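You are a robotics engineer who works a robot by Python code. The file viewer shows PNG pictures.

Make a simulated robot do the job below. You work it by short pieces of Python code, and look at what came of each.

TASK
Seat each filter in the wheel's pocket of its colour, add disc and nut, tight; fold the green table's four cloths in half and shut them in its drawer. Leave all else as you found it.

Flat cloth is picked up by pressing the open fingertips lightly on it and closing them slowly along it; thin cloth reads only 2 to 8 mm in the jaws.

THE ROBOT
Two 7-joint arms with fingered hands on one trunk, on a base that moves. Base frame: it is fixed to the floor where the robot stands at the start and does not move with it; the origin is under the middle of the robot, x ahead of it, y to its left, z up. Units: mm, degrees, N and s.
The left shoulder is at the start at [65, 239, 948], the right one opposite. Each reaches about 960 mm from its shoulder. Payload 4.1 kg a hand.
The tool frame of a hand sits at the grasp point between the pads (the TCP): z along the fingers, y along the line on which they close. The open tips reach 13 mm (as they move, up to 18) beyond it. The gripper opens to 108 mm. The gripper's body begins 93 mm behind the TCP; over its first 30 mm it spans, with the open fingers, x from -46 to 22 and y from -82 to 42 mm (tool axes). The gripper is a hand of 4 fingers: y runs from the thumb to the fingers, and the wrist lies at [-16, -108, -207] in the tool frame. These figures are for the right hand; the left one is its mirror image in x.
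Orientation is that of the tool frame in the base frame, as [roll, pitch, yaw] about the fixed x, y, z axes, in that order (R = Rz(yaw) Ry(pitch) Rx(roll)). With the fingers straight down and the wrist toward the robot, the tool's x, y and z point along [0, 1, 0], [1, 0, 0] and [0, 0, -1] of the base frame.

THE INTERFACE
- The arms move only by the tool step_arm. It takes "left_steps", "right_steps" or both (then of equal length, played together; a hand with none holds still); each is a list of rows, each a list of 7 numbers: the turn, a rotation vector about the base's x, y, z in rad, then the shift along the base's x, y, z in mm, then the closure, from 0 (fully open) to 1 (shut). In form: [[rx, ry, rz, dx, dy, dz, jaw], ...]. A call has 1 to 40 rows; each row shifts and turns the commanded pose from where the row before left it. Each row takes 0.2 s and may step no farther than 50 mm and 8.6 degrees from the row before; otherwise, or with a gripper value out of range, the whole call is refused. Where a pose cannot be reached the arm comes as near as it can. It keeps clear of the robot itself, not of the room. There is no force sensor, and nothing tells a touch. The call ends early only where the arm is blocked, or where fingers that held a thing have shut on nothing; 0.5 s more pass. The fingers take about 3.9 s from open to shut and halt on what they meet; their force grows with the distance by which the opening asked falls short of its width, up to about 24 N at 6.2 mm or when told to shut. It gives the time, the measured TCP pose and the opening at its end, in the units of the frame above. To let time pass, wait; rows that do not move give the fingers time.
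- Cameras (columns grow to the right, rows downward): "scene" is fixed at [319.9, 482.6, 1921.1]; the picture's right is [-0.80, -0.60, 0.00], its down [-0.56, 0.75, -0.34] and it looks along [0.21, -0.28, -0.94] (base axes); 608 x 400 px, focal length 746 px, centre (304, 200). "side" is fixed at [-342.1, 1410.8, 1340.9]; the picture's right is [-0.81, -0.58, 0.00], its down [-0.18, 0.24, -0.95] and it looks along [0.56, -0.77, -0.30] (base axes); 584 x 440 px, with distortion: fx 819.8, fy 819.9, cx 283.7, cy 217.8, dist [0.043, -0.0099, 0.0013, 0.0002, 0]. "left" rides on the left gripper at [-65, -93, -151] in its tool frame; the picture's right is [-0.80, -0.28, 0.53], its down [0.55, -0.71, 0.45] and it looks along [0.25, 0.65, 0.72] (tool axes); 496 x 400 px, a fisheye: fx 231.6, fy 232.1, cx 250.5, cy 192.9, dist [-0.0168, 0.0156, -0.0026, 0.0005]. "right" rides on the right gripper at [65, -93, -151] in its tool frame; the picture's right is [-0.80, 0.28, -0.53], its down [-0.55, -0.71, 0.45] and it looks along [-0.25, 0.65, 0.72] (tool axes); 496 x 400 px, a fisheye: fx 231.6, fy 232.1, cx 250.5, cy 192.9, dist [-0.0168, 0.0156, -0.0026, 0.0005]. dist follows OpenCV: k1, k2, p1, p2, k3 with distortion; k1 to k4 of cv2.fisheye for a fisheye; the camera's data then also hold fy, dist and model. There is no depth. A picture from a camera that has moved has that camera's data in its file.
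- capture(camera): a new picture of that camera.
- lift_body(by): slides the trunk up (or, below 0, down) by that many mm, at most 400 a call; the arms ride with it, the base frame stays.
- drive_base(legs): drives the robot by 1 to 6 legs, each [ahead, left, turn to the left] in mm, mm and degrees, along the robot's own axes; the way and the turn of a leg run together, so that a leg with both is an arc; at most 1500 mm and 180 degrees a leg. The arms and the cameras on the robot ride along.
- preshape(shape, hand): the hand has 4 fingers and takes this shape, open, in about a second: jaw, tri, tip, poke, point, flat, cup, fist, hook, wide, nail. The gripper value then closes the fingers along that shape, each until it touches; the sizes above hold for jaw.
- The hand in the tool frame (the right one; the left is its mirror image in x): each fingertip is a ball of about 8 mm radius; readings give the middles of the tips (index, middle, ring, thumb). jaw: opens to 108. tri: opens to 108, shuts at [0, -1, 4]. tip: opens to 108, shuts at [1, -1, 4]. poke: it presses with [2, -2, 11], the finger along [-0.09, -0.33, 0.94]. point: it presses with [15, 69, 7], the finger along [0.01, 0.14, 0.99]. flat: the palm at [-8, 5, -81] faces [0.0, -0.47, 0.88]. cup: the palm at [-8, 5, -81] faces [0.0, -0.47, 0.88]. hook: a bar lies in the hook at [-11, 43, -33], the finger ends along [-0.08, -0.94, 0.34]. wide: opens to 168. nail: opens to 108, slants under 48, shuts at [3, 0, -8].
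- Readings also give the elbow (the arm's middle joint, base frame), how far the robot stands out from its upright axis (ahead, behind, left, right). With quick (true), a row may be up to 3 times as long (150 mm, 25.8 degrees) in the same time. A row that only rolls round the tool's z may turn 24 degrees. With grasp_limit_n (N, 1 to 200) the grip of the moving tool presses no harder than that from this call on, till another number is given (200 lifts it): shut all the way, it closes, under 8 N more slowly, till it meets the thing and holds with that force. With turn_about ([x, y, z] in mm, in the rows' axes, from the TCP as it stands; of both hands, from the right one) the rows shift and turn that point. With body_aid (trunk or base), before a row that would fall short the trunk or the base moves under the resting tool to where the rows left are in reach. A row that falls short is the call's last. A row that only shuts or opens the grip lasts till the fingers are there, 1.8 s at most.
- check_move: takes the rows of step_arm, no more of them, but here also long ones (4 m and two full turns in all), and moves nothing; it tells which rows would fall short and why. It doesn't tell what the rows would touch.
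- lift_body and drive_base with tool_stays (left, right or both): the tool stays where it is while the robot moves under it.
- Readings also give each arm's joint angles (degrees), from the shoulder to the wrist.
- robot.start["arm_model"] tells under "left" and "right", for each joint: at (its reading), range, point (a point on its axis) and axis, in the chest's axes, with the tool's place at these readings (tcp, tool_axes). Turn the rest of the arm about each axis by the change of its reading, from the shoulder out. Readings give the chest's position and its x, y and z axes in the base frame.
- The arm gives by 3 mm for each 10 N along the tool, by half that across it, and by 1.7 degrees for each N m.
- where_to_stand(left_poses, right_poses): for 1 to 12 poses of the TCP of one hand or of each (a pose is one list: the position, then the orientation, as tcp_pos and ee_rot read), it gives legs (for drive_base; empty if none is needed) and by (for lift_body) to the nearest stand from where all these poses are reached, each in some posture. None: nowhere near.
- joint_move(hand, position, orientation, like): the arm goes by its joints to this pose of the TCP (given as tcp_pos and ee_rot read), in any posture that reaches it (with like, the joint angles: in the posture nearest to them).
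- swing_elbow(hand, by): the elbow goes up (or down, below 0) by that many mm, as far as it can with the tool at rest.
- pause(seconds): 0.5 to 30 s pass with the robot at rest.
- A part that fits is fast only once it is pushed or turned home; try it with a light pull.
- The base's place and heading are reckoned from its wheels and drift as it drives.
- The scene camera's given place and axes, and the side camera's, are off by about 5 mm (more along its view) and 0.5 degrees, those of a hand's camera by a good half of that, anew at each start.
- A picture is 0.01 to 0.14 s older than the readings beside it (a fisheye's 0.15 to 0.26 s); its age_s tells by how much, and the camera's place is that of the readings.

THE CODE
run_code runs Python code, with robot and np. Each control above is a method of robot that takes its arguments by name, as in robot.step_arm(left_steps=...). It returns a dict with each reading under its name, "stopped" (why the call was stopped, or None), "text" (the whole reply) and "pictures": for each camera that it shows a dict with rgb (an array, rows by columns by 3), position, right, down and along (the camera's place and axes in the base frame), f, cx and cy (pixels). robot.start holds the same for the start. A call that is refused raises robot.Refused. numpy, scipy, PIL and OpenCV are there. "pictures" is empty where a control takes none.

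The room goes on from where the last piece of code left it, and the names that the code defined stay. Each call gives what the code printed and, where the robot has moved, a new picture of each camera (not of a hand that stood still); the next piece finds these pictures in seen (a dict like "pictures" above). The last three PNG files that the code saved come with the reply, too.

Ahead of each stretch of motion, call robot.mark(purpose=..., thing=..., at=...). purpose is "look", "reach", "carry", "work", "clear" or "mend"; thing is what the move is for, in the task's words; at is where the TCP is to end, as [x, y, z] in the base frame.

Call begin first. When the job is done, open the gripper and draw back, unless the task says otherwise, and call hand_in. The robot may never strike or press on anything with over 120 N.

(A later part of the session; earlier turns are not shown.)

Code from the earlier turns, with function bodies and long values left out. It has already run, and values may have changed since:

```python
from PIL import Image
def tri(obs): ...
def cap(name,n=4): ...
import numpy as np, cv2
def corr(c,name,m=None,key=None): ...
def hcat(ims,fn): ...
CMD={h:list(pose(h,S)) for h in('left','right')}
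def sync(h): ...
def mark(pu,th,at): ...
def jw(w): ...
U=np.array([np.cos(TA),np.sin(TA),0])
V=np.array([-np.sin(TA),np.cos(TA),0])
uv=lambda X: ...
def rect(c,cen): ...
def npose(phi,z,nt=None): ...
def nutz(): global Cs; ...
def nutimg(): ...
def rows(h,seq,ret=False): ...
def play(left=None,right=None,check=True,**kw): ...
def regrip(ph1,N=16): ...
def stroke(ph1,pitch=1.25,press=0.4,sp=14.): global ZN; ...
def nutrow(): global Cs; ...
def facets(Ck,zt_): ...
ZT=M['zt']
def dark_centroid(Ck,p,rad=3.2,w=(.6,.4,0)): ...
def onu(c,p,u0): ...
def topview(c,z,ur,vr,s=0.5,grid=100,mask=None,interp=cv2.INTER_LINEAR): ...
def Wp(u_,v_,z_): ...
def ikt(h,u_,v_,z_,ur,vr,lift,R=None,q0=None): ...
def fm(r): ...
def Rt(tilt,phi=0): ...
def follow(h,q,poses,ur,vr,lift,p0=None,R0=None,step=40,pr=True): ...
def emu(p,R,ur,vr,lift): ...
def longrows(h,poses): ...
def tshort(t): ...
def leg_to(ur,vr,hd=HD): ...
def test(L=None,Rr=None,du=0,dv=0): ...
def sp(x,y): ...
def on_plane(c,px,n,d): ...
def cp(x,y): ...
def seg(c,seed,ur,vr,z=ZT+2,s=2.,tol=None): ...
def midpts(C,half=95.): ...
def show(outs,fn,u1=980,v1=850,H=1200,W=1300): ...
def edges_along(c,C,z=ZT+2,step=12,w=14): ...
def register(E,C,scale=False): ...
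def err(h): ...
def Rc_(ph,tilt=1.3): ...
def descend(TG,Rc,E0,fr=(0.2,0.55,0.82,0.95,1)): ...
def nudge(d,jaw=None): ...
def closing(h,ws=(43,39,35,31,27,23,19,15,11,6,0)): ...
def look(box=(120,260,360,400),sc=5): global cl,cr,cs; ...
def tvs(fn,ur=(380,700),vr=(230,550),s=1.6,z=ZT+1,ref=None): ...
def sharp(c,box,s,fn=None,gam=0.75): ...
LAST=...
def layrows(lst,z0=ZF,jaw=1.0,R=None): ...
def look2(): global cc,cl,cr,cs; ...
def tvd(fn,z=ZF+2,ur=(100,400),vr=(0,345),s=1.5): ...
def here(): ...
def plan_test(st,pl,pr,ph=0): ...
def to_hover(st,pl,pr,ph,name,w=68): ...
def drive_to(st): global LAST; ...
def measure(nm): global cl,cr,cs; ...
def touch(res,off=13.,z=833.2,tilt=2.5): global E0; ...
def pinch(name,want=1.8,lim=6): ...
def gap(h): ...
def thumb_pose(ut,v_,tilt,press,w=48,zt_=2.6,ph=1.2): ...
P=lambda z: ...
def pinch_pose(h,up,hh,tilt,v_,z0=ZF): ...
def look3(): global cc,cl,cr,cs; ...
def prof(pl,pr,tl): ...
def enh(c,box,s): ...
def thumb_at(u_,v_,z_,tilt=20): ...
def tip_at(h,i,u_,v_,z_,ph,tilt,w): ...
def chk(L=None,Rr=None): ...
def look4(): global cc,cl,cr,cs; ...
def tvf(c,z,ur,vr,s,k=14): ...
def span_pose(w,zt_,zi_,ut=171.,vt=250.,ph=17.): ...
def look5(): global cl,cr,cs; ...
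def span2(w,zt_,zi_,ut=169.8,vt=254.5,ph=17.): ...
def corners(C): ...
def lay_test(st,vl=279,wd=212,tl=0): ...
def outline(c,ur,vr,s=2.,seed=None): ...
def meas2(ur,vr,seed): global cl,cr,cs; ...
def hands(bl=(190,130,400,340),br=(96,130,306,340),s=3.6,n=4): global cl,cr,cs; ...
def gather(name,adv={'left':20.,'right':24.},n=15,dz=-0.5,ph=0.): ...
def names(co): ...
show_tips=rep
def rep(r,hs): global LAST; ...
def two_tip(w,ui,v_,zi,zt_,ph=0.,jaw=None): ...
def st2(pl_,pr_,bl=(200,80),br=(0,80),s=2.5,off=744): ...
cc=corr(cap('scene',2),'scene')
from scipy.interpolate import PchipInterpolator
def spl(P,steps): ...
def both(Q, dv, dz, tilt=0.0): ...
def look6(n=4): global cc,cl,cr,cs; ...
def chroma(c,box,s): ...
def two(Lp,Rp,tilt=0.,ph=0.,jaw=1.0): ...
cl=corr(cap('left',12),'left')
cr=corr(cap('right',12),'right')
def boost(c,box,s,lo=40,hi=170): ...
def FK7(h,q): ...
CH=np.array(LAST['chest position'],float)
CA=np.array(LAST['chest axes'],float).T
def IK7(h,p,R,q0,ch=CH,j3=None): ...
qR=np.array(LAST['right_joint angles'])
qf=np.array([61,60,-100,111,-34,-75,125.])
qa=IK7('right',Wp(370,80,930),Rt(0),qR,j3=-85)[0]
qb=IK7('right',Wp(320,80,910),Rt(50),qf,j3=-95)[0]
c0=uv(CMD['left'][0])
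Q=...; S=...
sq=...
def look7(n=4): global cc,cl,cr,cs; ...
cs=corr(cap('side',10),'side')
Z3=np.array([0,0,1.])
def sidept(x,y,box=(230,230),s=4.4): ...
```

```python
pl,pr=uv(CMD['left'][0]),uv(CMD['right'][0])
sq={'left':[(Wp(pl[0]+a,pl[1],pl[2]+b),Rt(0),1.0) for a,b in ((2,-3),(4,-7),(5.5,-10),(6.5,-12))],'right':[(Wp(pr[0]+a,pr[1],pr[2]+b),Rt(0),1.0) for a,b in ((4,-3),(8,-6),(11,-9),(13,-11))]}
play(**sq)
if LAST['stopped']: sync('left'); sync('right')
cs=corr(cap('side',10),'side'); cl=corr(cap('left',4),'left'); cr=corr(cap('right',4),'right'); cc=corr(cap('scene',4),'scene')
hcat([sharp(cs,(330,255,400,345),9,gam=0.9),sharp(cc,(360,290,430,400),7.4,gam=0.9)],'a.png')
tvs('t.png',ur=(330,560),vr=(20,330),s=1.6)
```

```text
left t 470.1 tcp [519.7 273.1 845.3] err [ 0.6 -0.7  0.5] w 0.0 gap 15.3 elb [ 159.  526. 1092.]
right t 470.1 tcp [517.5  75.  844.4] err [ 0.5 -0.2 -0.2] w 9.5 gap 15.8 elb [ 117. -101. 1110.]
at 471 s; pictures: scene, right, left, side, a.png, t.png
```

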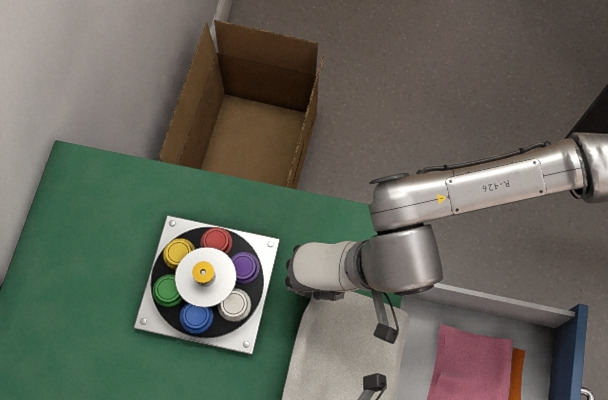

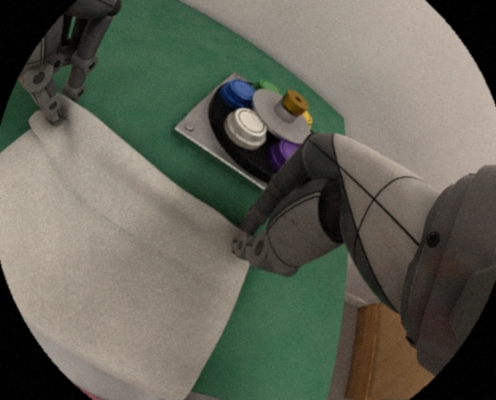

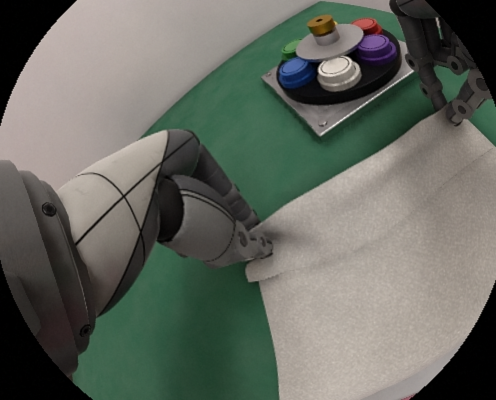

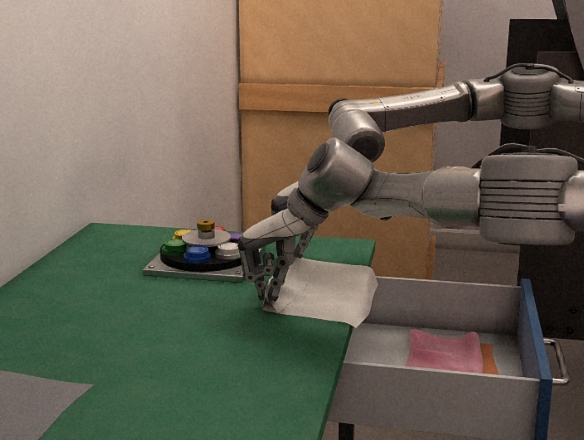

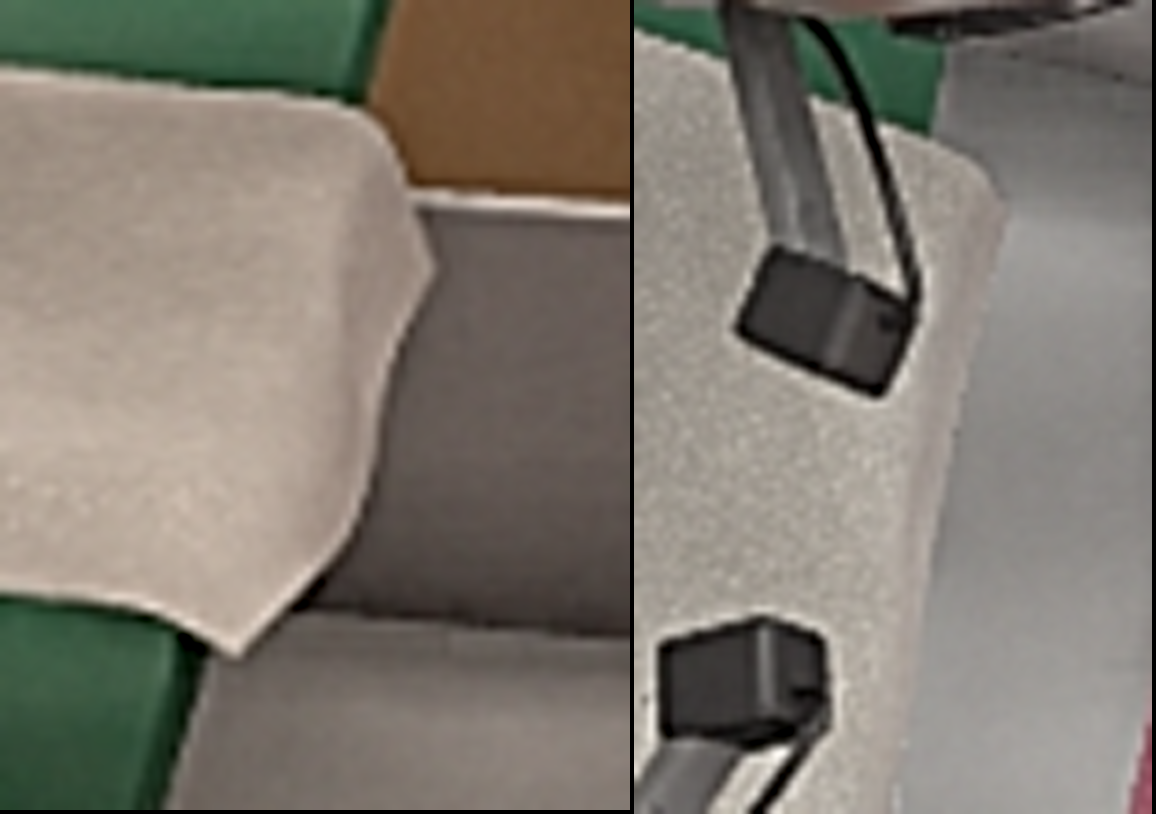

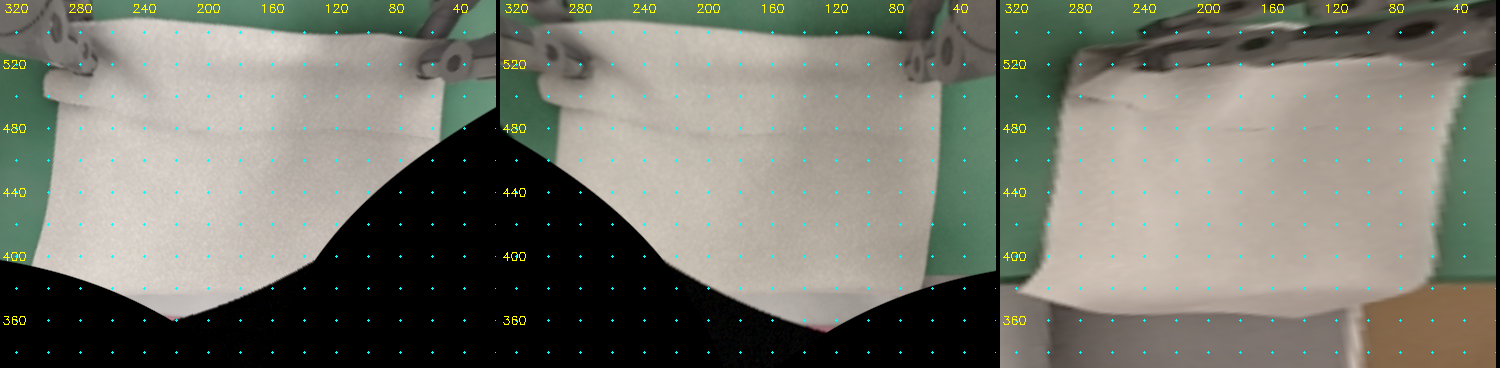

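```python
X,e=tri([(cs,(330+435.5/9-.5,255+265.5/9-.5)),(cc,(360+(1005.5-634)/7.4-.5,290+205.5/7.4-.5))]); print('R corner',uv(X).round(1),e)
for v_ in (58,62,66): print('R',on_plane(cs,(330+435.5/9-.5,255+265.5/9-.5),V,v_).round(1))
for v_ in (303,306,309): print('L',on_plane(cs,(330+240.5/9-.5,255+655.5/9-.5),V,v_).round(1))
for v_ in (250,265,280): print('L2',on_plane(cs,(330+355.5/9-.5,255+530.5/9-.5),V,v_).round(1))
for p in ((170,622),(100,603),(370,115),(300,98)): print(p,on_plane(cs,(330+(p[0]+.5)/9-.5,255+(p[1]+.5)/9-.5),Z3,ZT+1).round(1))
print(on_plane(cc,(360+(930.5-634)/7.4-.5,290+135.5/7.4-.5),Z3,ZT).round(1))
```

```text
R corner [368.4  60.4 789.9] [array([-0.1,  0. ]), array([0.2, 0. ])]
R [368.3  58.  788.9]
R [368.   62.  790.6]
R [367.7  66.  792.2]
L [378.9 303.  816.1]
L [378.6 306.  817.5]
L [378.2 309.  818.9]
L2 [365.2 250.  816.6]
L2 [363.8 265.  823.3]
L2 [362.4 280.  830. ]
(170, 622) [390.1 307.8 823.2]
(100, 603) [402.6 302.6 823.2]
(370, 115) [381.2  67.  823.2]
(300, 98) [395.7  60.3 823.2]
[389.1  56.9 822.2]
at 471 s; pictures: none, as the robot has not moved
```

```python
pl,pr=uv(CMD['left'][0]),uv(CMD['right'][0])
sq={'left':[(Wp(pl[0]-a,pl[1],pl[2]),Rt(0),1.0) for a in (0.5,1,1.5,2,2.5)],'right':[(Wp(pr[0]+a,pr[1]+a*0.05,pr[2]),Rt(0),1.0) for a in (4,9,14,18,20.5)]}
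play(**sq)
if LAST['stopped']: sync('left'); sync('right')
cs=corr(cap('side',10),'side'); cl=corr(cap('left',4),'left'); cr=corr(cap('right',4),'right'); cc=corr(cap('scene',4),'scene')
hcat([sharp(cs,(330,245,400,345),9,gam=0.9),sharp(cc,(360,280,430,400),7.4,gam=0.9)],'a.png')
tvs('t.png',ur=(330,560),vr=(20,330),s=1.6)
```

```text
left t 473.6 tcp [517.6 273.2 844.9] err [ 0.9 -0.5  0.1] w 0.0 gap 16.4 elb [ 159.  528. 1092.]
right t 473.6 tcp [537.3  76.  845.1] err [-0.1 -0.4  0.5] w 9.5 gap 15.8 elb [ 126.  -82. 1104.]
at 474 s; pictures: scene, right, side, a.png, t.png
```

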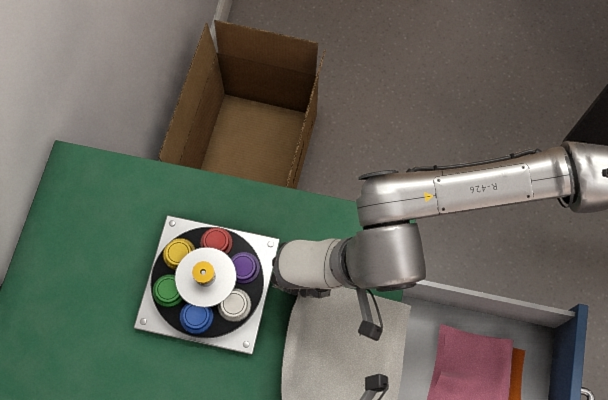

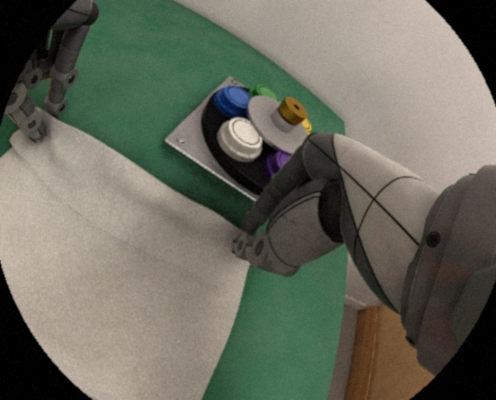

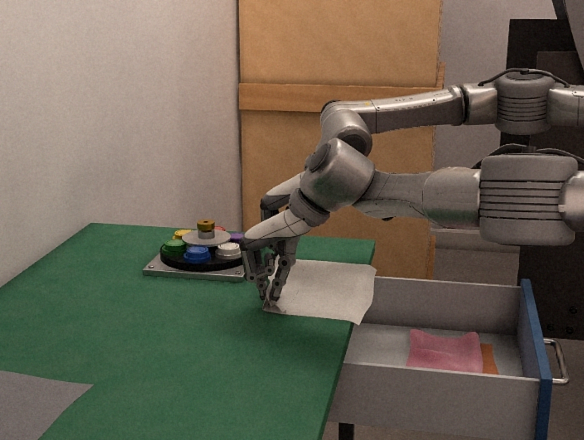

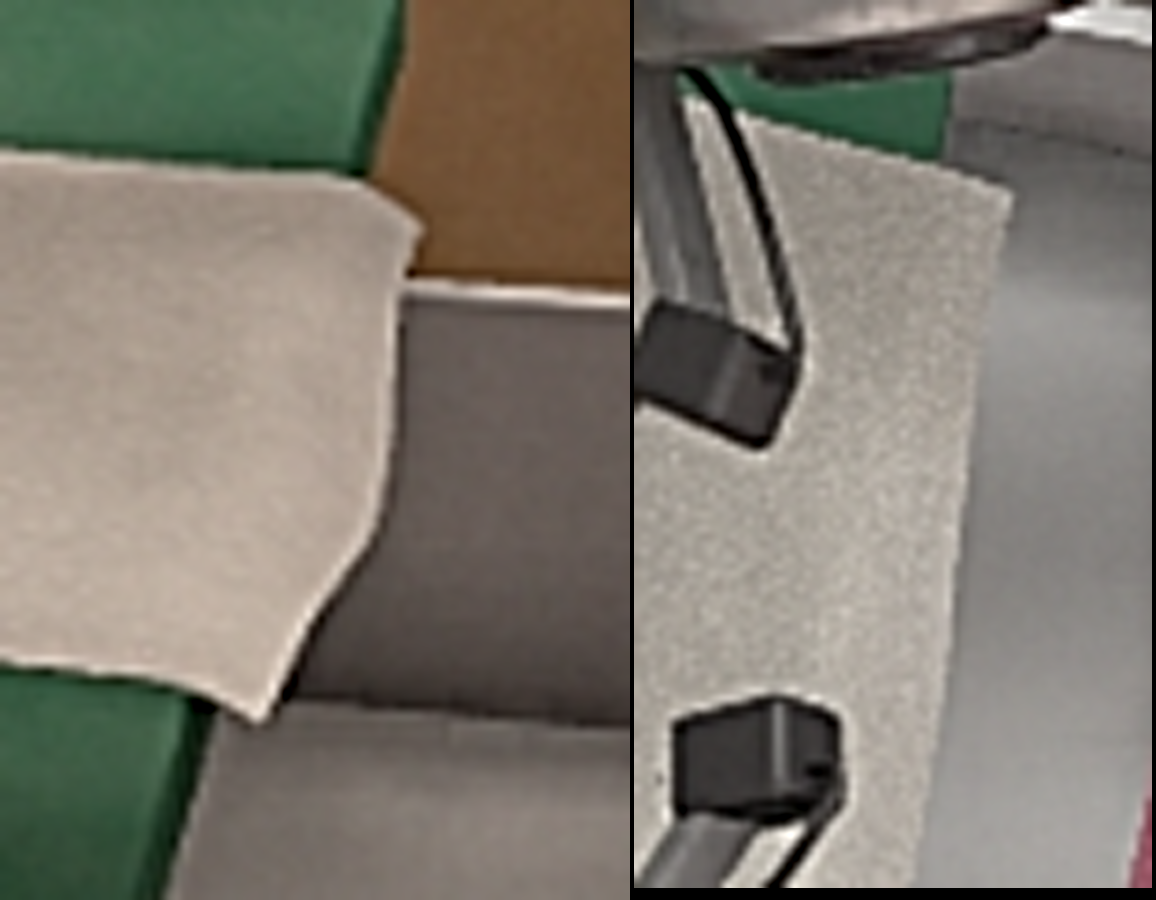

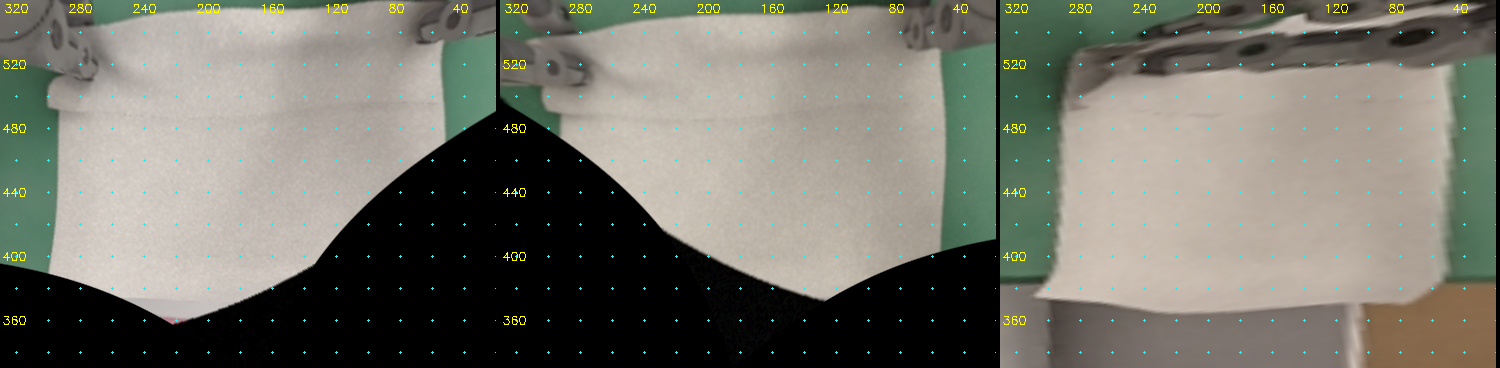

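```python
def thumb_pose2(h,ut,v_,zt_,tilt,w,jaw=None,ph=0.):
    R_=Rc_(ph,tilt); t_=np.array([0,-(w/2+8.2),3.0])
    return (Wp(ut,v_,zt_)-R_@t_,R_,jw(w) if jaw is None else jaw)
sq={}
for h,v_ in (('left',278.),('right',76.)):
    p,R=CMD[h]; c=uv(p)
    s_=[(p,R,jw(18)),(p+np.array([0,0,6]),R,jw(22)),(p+np.array([0,0,18])-3*U,R,jw(26))]
    for f,(ut,zt_,tl,w) in zip((.15,.35,.55,.75,.9,1,1,1),((None,876,3,32),(None,882,7,38),(None,880,11,44),(408,873,15,50),(382,863,19,56),(362,851,22,61),(349,839,24,65),(344,829,24.5,66))):
        if ut is None: ut={.15:c[0]-40,.35:c[0]-66,.55:c[0]-92}[f]
        s_.append(thumb_pose2(h,ut,c[1]+(v_-c[1])*f,zt_,tl,w))
    sq[h]=s_
mark('reach','white cloth',sq['left'][-1][0])
play(**sq)
if LAST['stopped']: sync('left'); sync('right')
show_tips(); print(LAST['right_joint angles'])
cs=corr(cap('side',6),'side'); cl=corr(cap('left',6),'left'); cr=corr(cap('right',6),'right'); cc=corr(cap('scene',4),'scene')
hcat([sharp(cl,(200,80,496,400),2.5,gam=0.9),sharp(cr,(0,80,296,400),2.5,gam=0.9)],'h.png')
hcat([sharp(cs,(320,235,420,345),7,gam=0.9),sharp(cc,(360,270,450,400),6,gam=0.9)],'a.png')
tvs('t.png',ur=(330,560),vr=(20,330),s=1.6)
```

```text
left t 477.6 tcp [379.8 277.  848.9] err [-0.  -1.1  0.1] w 64.7 gap 79.9 elb [ 149.  621. 1078.]
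right t 477.6 tcp [380.2  75.7 849.2] err [ 0.1 -0.3  0.4] w 66.0 gap 80.7 elb [  36. -206. 1126.]
left [-0.3, 40.2, 4.9] [4.3, -39.5, 3.1] tcp [379.8 277.  848.9] err [-0.  -1.1  0.1] I [418.4 276.8 861. ] T [345.1 281.1 829.8] gap 79.9
right [0.2, 40.0, 4.2] [-3.7, -40.6, 2.8] tcp [380.2  75.7 849.2] err [ 0.1 -0.3  0.4] I [418.3  75.9 862. ] T [344.4  72.1 829.8] gap 80.7
[75.8, 68.1, -80.2, 112.8, -154.7, 58.0, -92.2]
at 478 s; pictures: scene, right, left, side, h.png, a.png, t.png
```

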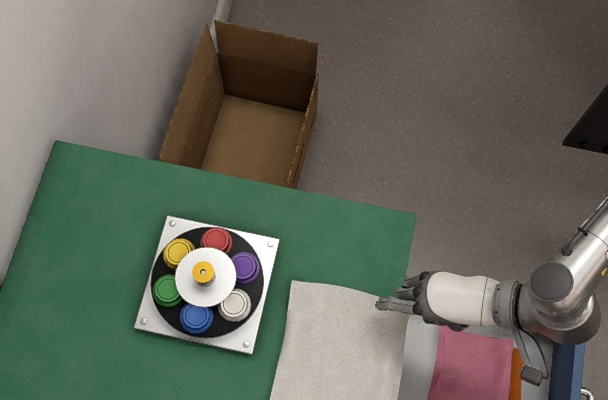

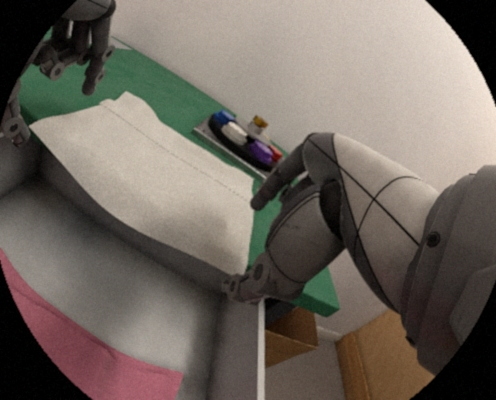

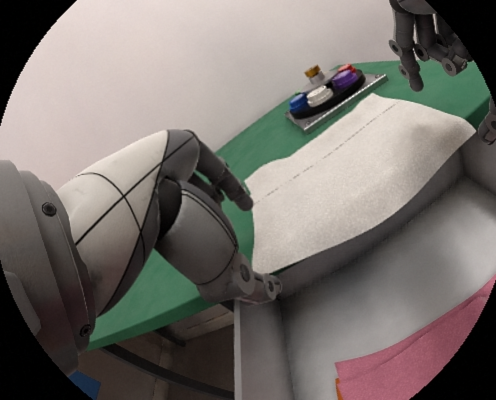

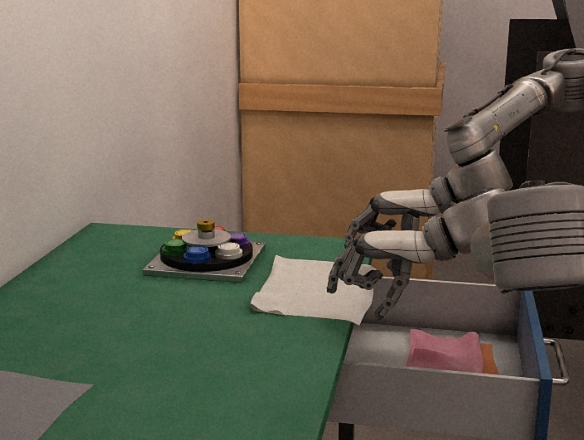

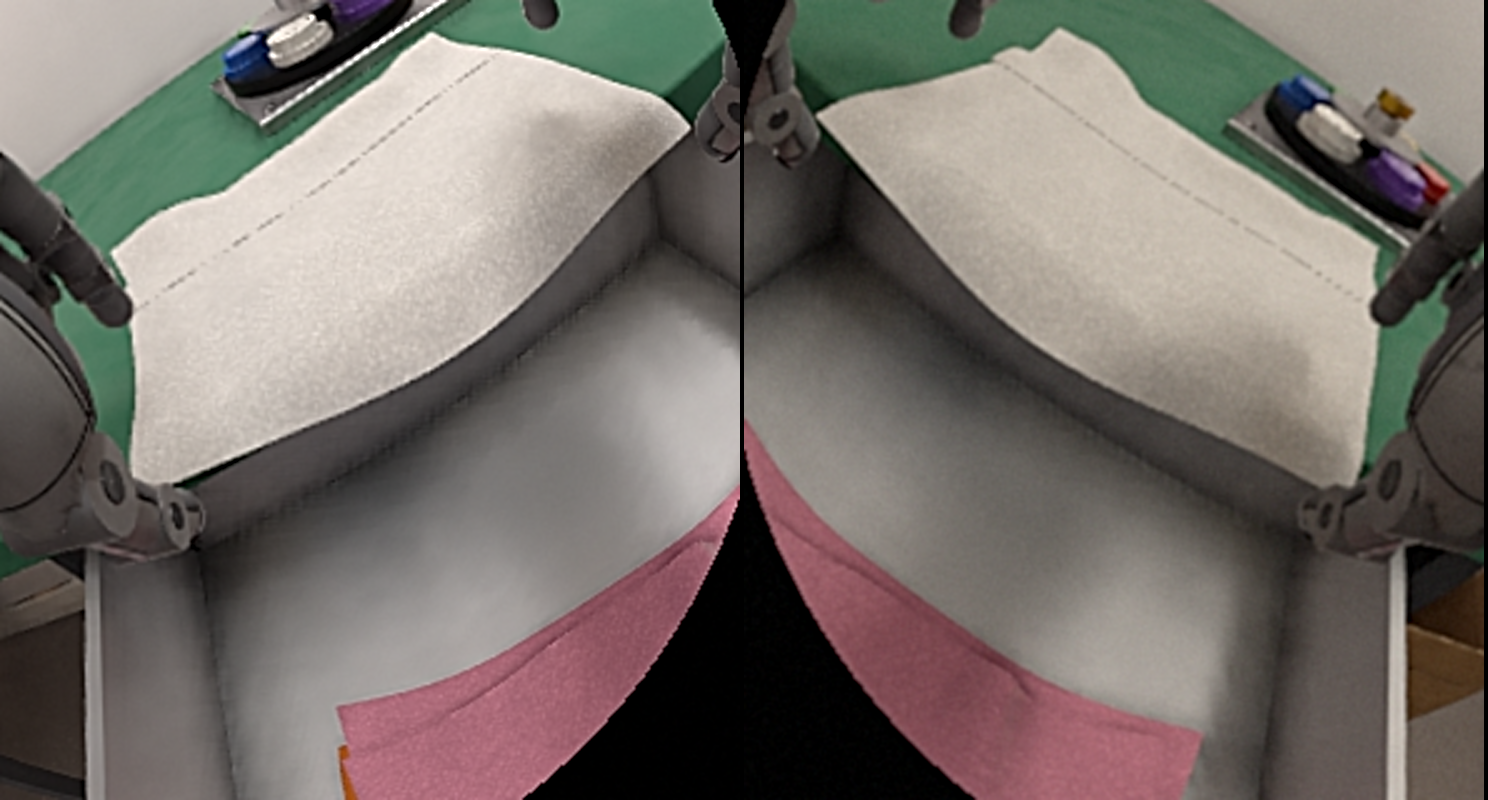

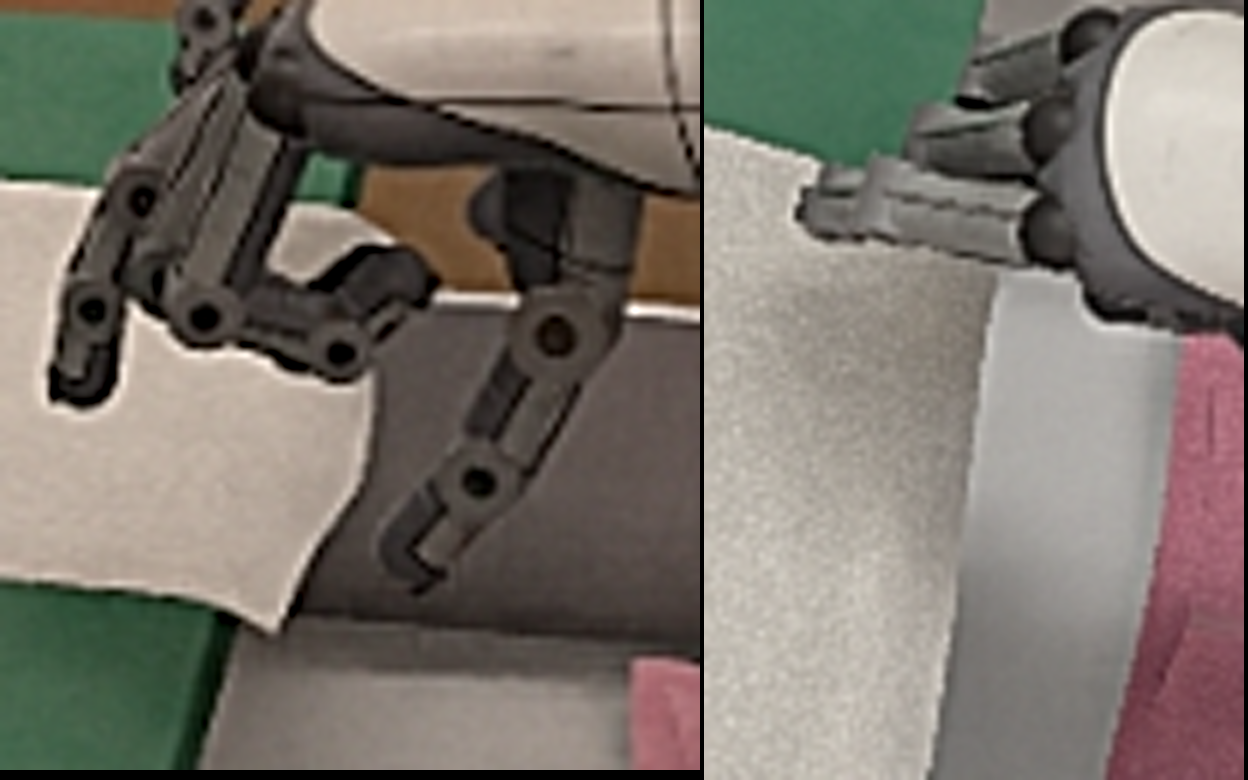

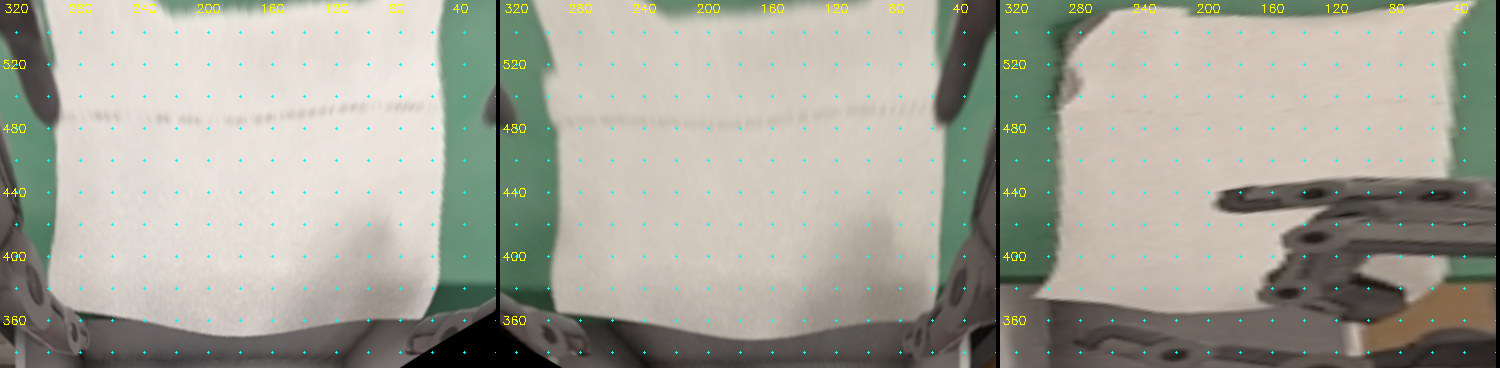

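```python
W1=[(345,818,66),(347,807,66),(352,800.5,66),(359,799,66),(366,799,66),(371,799.5,66),(373,802,66),(373.3,806,65),(373.6,811,62),(374,816,58),(374.4,821,54),(375,825.5,50),(377,829.5,46),(380,831.5,42)]
sq={h:[thumb_pose2(h,a,v_,b,24.5,w) for a,b,w in W1] for h,v_ in (('left',278.),('right',76.5))}
mark('work','white cloth',sq['left'][-1][0])
play(**sq)
if LAST['stopped']: sync('left'); sync('right')
show_tips()
def look8():
    global cl,cr,cs
    cs=corr(cap('side',6),'side'); cl=corr(cap('left',5),'left'); cr=corr(cap('right',5),'right')
    hcat([sharp(cl,(200,170,340,320),5,gam=0.9),sharp(cr,(156,170,296,320),5,gam=0.9)],'h.png')
    hcat([sharp(cs,(315,255,395,340),7,gam=0.9),sharp(cl,(400,50,496,170),5,gam=0.9),sharp(cr,(0,50,96,170),5,gam=0.9)],'a.png')
look8()
```

```text
left t 480.8 tcp [404.4 277.5 846.4] err [-0.6 -0.8  0.1] w 42.9 gap 57.0 elb [ 150.  617. 1075.]
right t 480.8 tcp [405.3  75.7 846. ] err [ 0.3 -0.8 -0.3] w 45.3 gap 59.0 elb [  46. -198. 1124.]
left [0.0, 27.7, 4.0] [1.9, -29.3, 2.9] tcp [404.4 277.5 846.4] err [-0.6 -0.8  0.1] I [431.3 277.6 854.2] T [378.9 279.3 831.7] gap 57.0
right [0.0, 28.4, 4.3] [-2.9, -30.5, 3.2] tcp [405.3  75.7 846. ] err [ 0.3 -0.8 -0.3] I [432.9  75.6 853.9] T [378.9  72.8 830.4] gap 59.0
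at 481 s; pictures: scene, right, left, side, h.png, a.png
```

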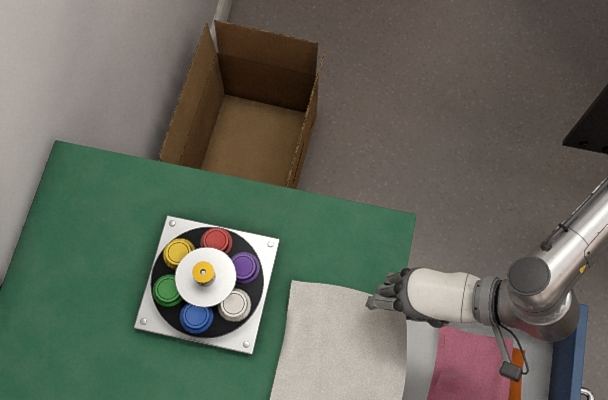

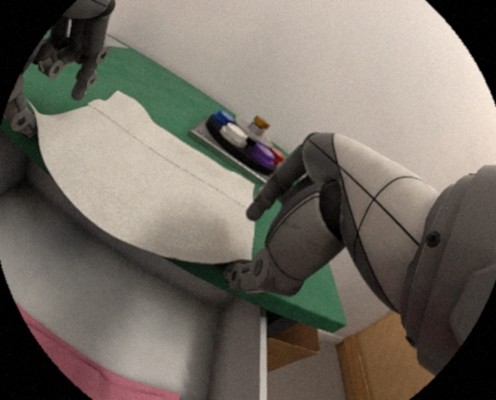

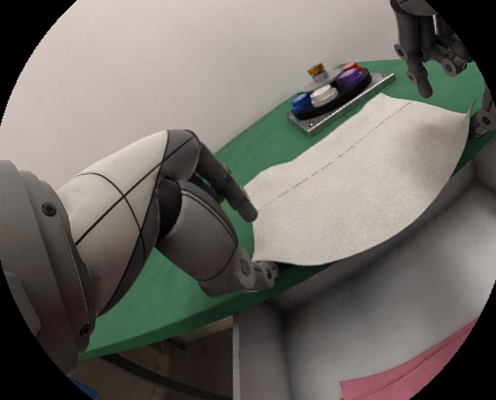

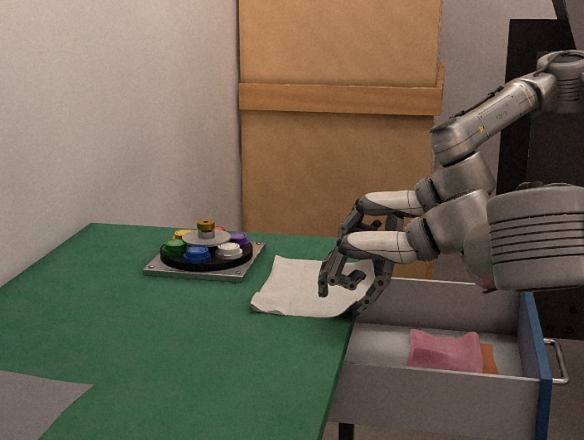

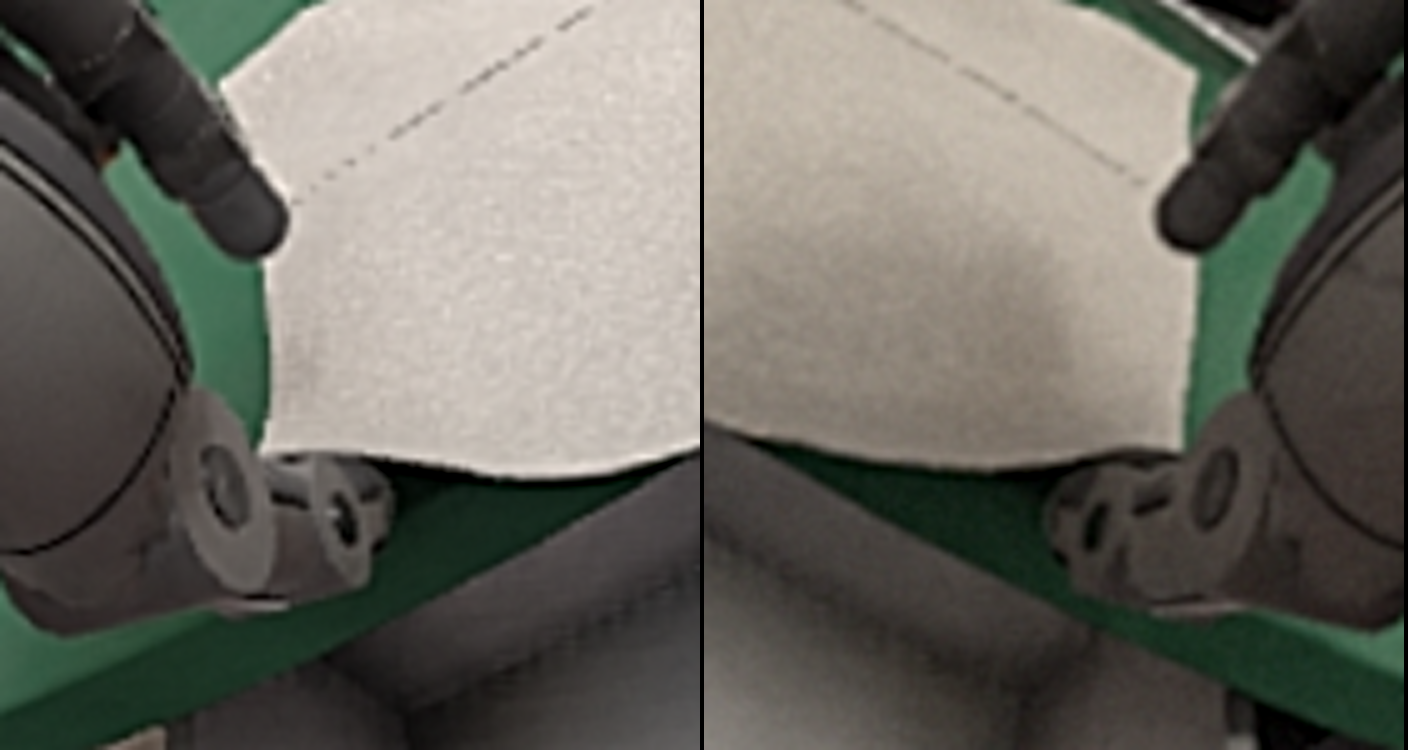

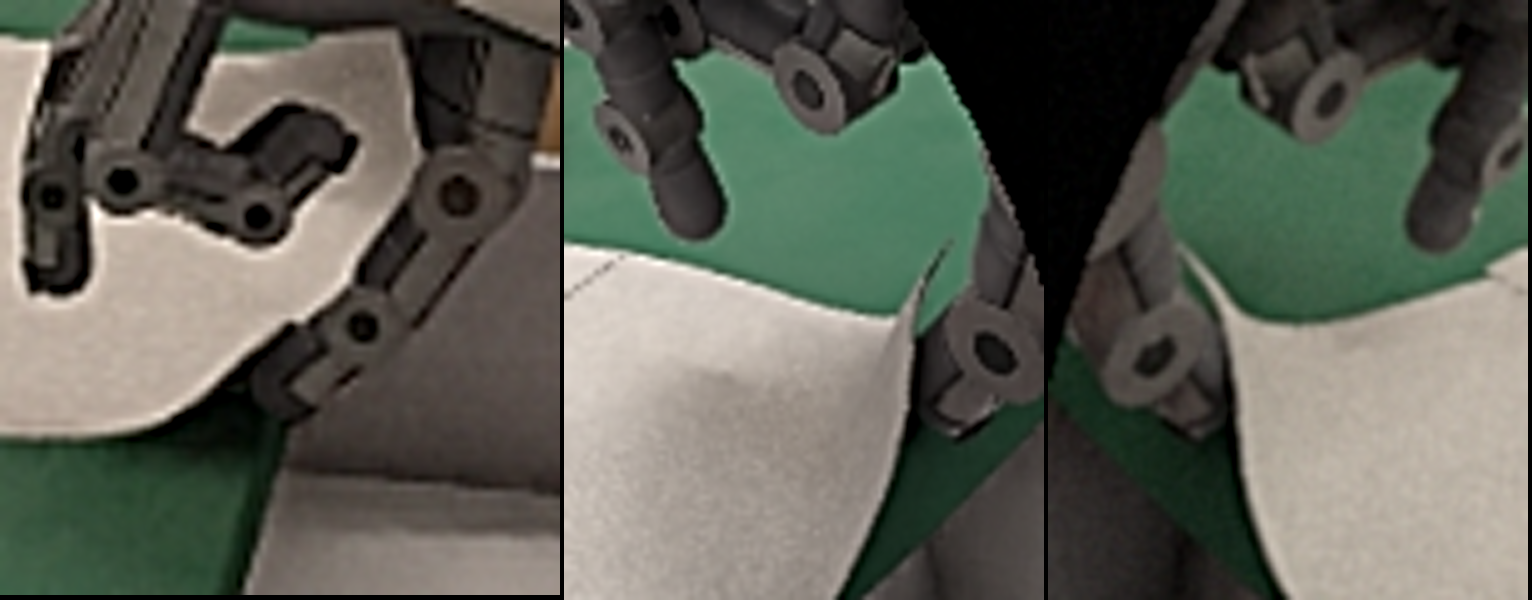

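```python
W2=[(383,831.5,38),(386,831.3,34),(388.5,831.3,30),(390.5,831.3,26),(392,831.3,22),(393,831.3,18),(393.7,831.3,14.5),(394.2,831.3,11)]
sq={h:[thumb_pose2(h,a,v_,b,24.5,w) for a,b,w in W2]+[thumb_pose2(h,394.4,v_,831.5,24.5,w,jaw=1.0) for w in (8,5,2.5,0.5,0,-0.2)] for h,v_ in (('left',279.),('right',75.5))}
play(**sq,grasp_limit_n=5)
if LAST['stopped']: sync('left'); sync('right')
show_tips(); look8()
```

```text
left t 485.1 tcp [400.  278.7 837.6] err [-0.3 -0.5  0. ] w 0.0 gap 14.8 elb [ 149.  619. 1068.]
right t 485.1 tcp [400.7  75.  837.8] err [ 0.4 -0.4  0.2] w 0.0 gap 13.2 elb [  45. -198. 1119.]
left [-2.1, 6.4, 4.8] [-1.8, -8.4, 3.9] tcp [400.  278.7 837.6] err [-0.3 -0.5  0. ] I [407.9 276.6 835.9] T [394.  276.9 830.6] gap 14.8
right [0.9, 5.6, 5.3] [1.3, -7.5, 4.2] tcp [400.7  75.  837.8] err [ 0.4 -0.4  0.2] I [408.   75.9 835.3] T [395.7  76.3 830.9] gap 13.2
at 485 s; pictures: scene, right, left, side, h.png, a.png
```

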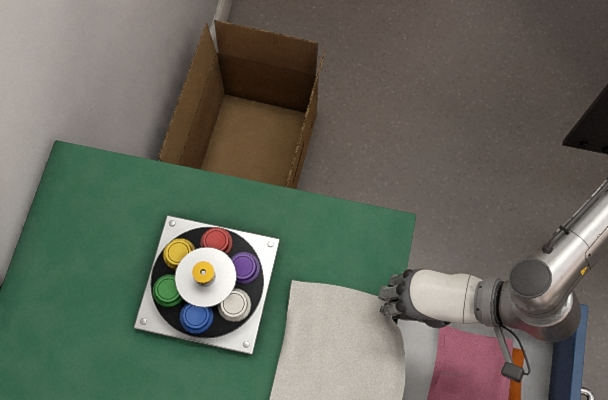

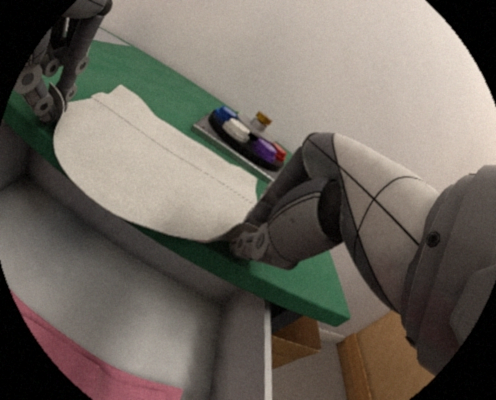

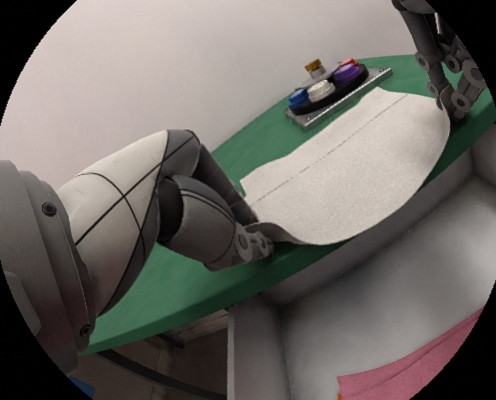

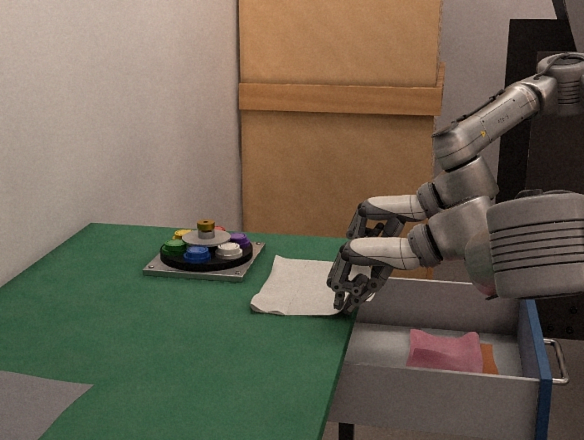

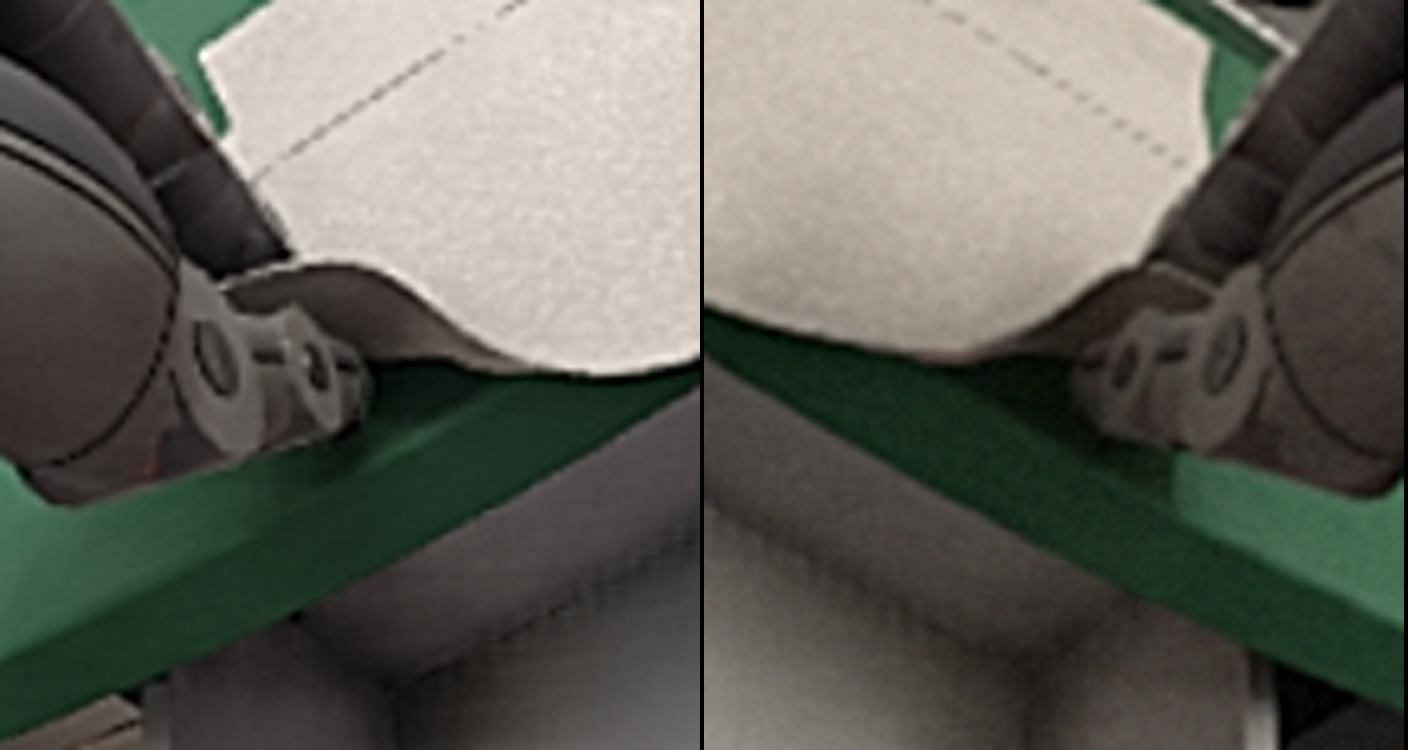

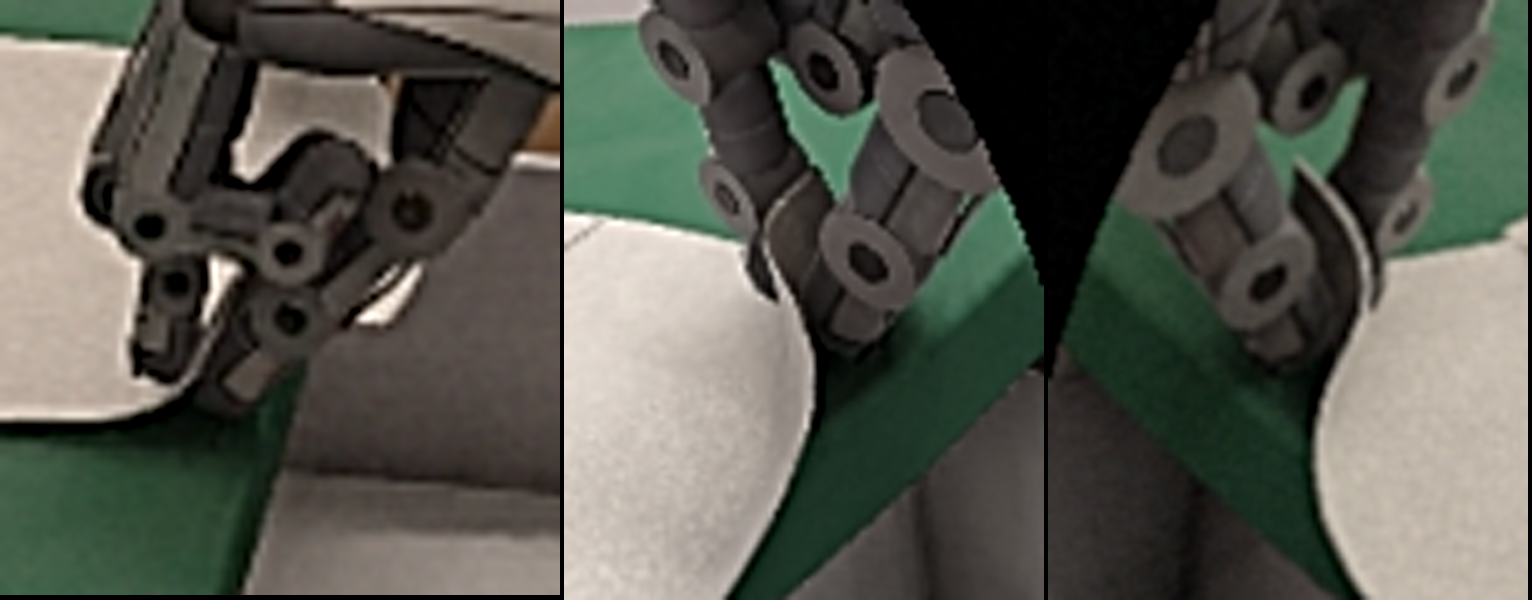

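```python
def hang(Q,vl=278.7,vr=75.):
    # Q rows: u, z of the pinch, tilt
    return {h:[(Wp(a,v_,b)-Rt(t)@np.array([0,-1,4.5]),Rt(t),1.0) for a,b,t in Q] for h,v_ in (('left',vl),('right',vr))}
def spl2(P,steps):
    P=np.array(P,float); s=np.r_[0,np.cumsum(np.linalg.norm(np.diff(P[:,:2],axis=0),axis=1))]; f=PchipInterpolator(s,P)
    t=np.cumsum(steps); return f(t/t[-1]*s[-1]),s[-1]
Q,S=spl2([(401.3,833.2,24.5),(404,880,21),(402,950,14),(385,1020,7),(345,1056,3),(280,1056,0),(222,1020,0),(194,980,0),(188,950,0)],[5,9,14,20,26,30,32,32,30,28,26,26,26,26,24,22,19,16,13,10,7,4]); print(S)
sq=hang(Q); mark('carry','white cloth',sq['left'][-1][0])
play(**sq)
if LAST['stopped']: sync('left'); sync('right')
show_tips(); look6(5)
```

```text
455.44012776532423
left t 490.0 tcp [188.3 277.8 954.5] err [-0.3 -1.1 -0. ] w 0.0 gap 14.8 elb [ 138.  631. 1199.]
right t 490.0 tcp [188.9  74.1 954.8] err [ 0.3 -0.8  0.3] w 0.0 gap 14.2 elb [ -47. -242. 1229.]
left [-2.1, 6.4, 4.8] [-1.8, -8.4, 3.9] tcp [188.3 277.8 954.5] err [-0.3 -1.1 -0. ] I [194.7 275.7 949.7] T [179.9 276.  950.6] gap 14.8
right [1.4, 6.7, 4.9] [1.3, -7.5, 4.2] tcp [188.9  74.1 954.8] err [ 0.3 -0.8  0.3] I [195.6  75.5 949.9] T [181.4  75.4 950.6] gap 14.2
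at 490 s; pictures: scene, right, left, side, h.png, s.png
```

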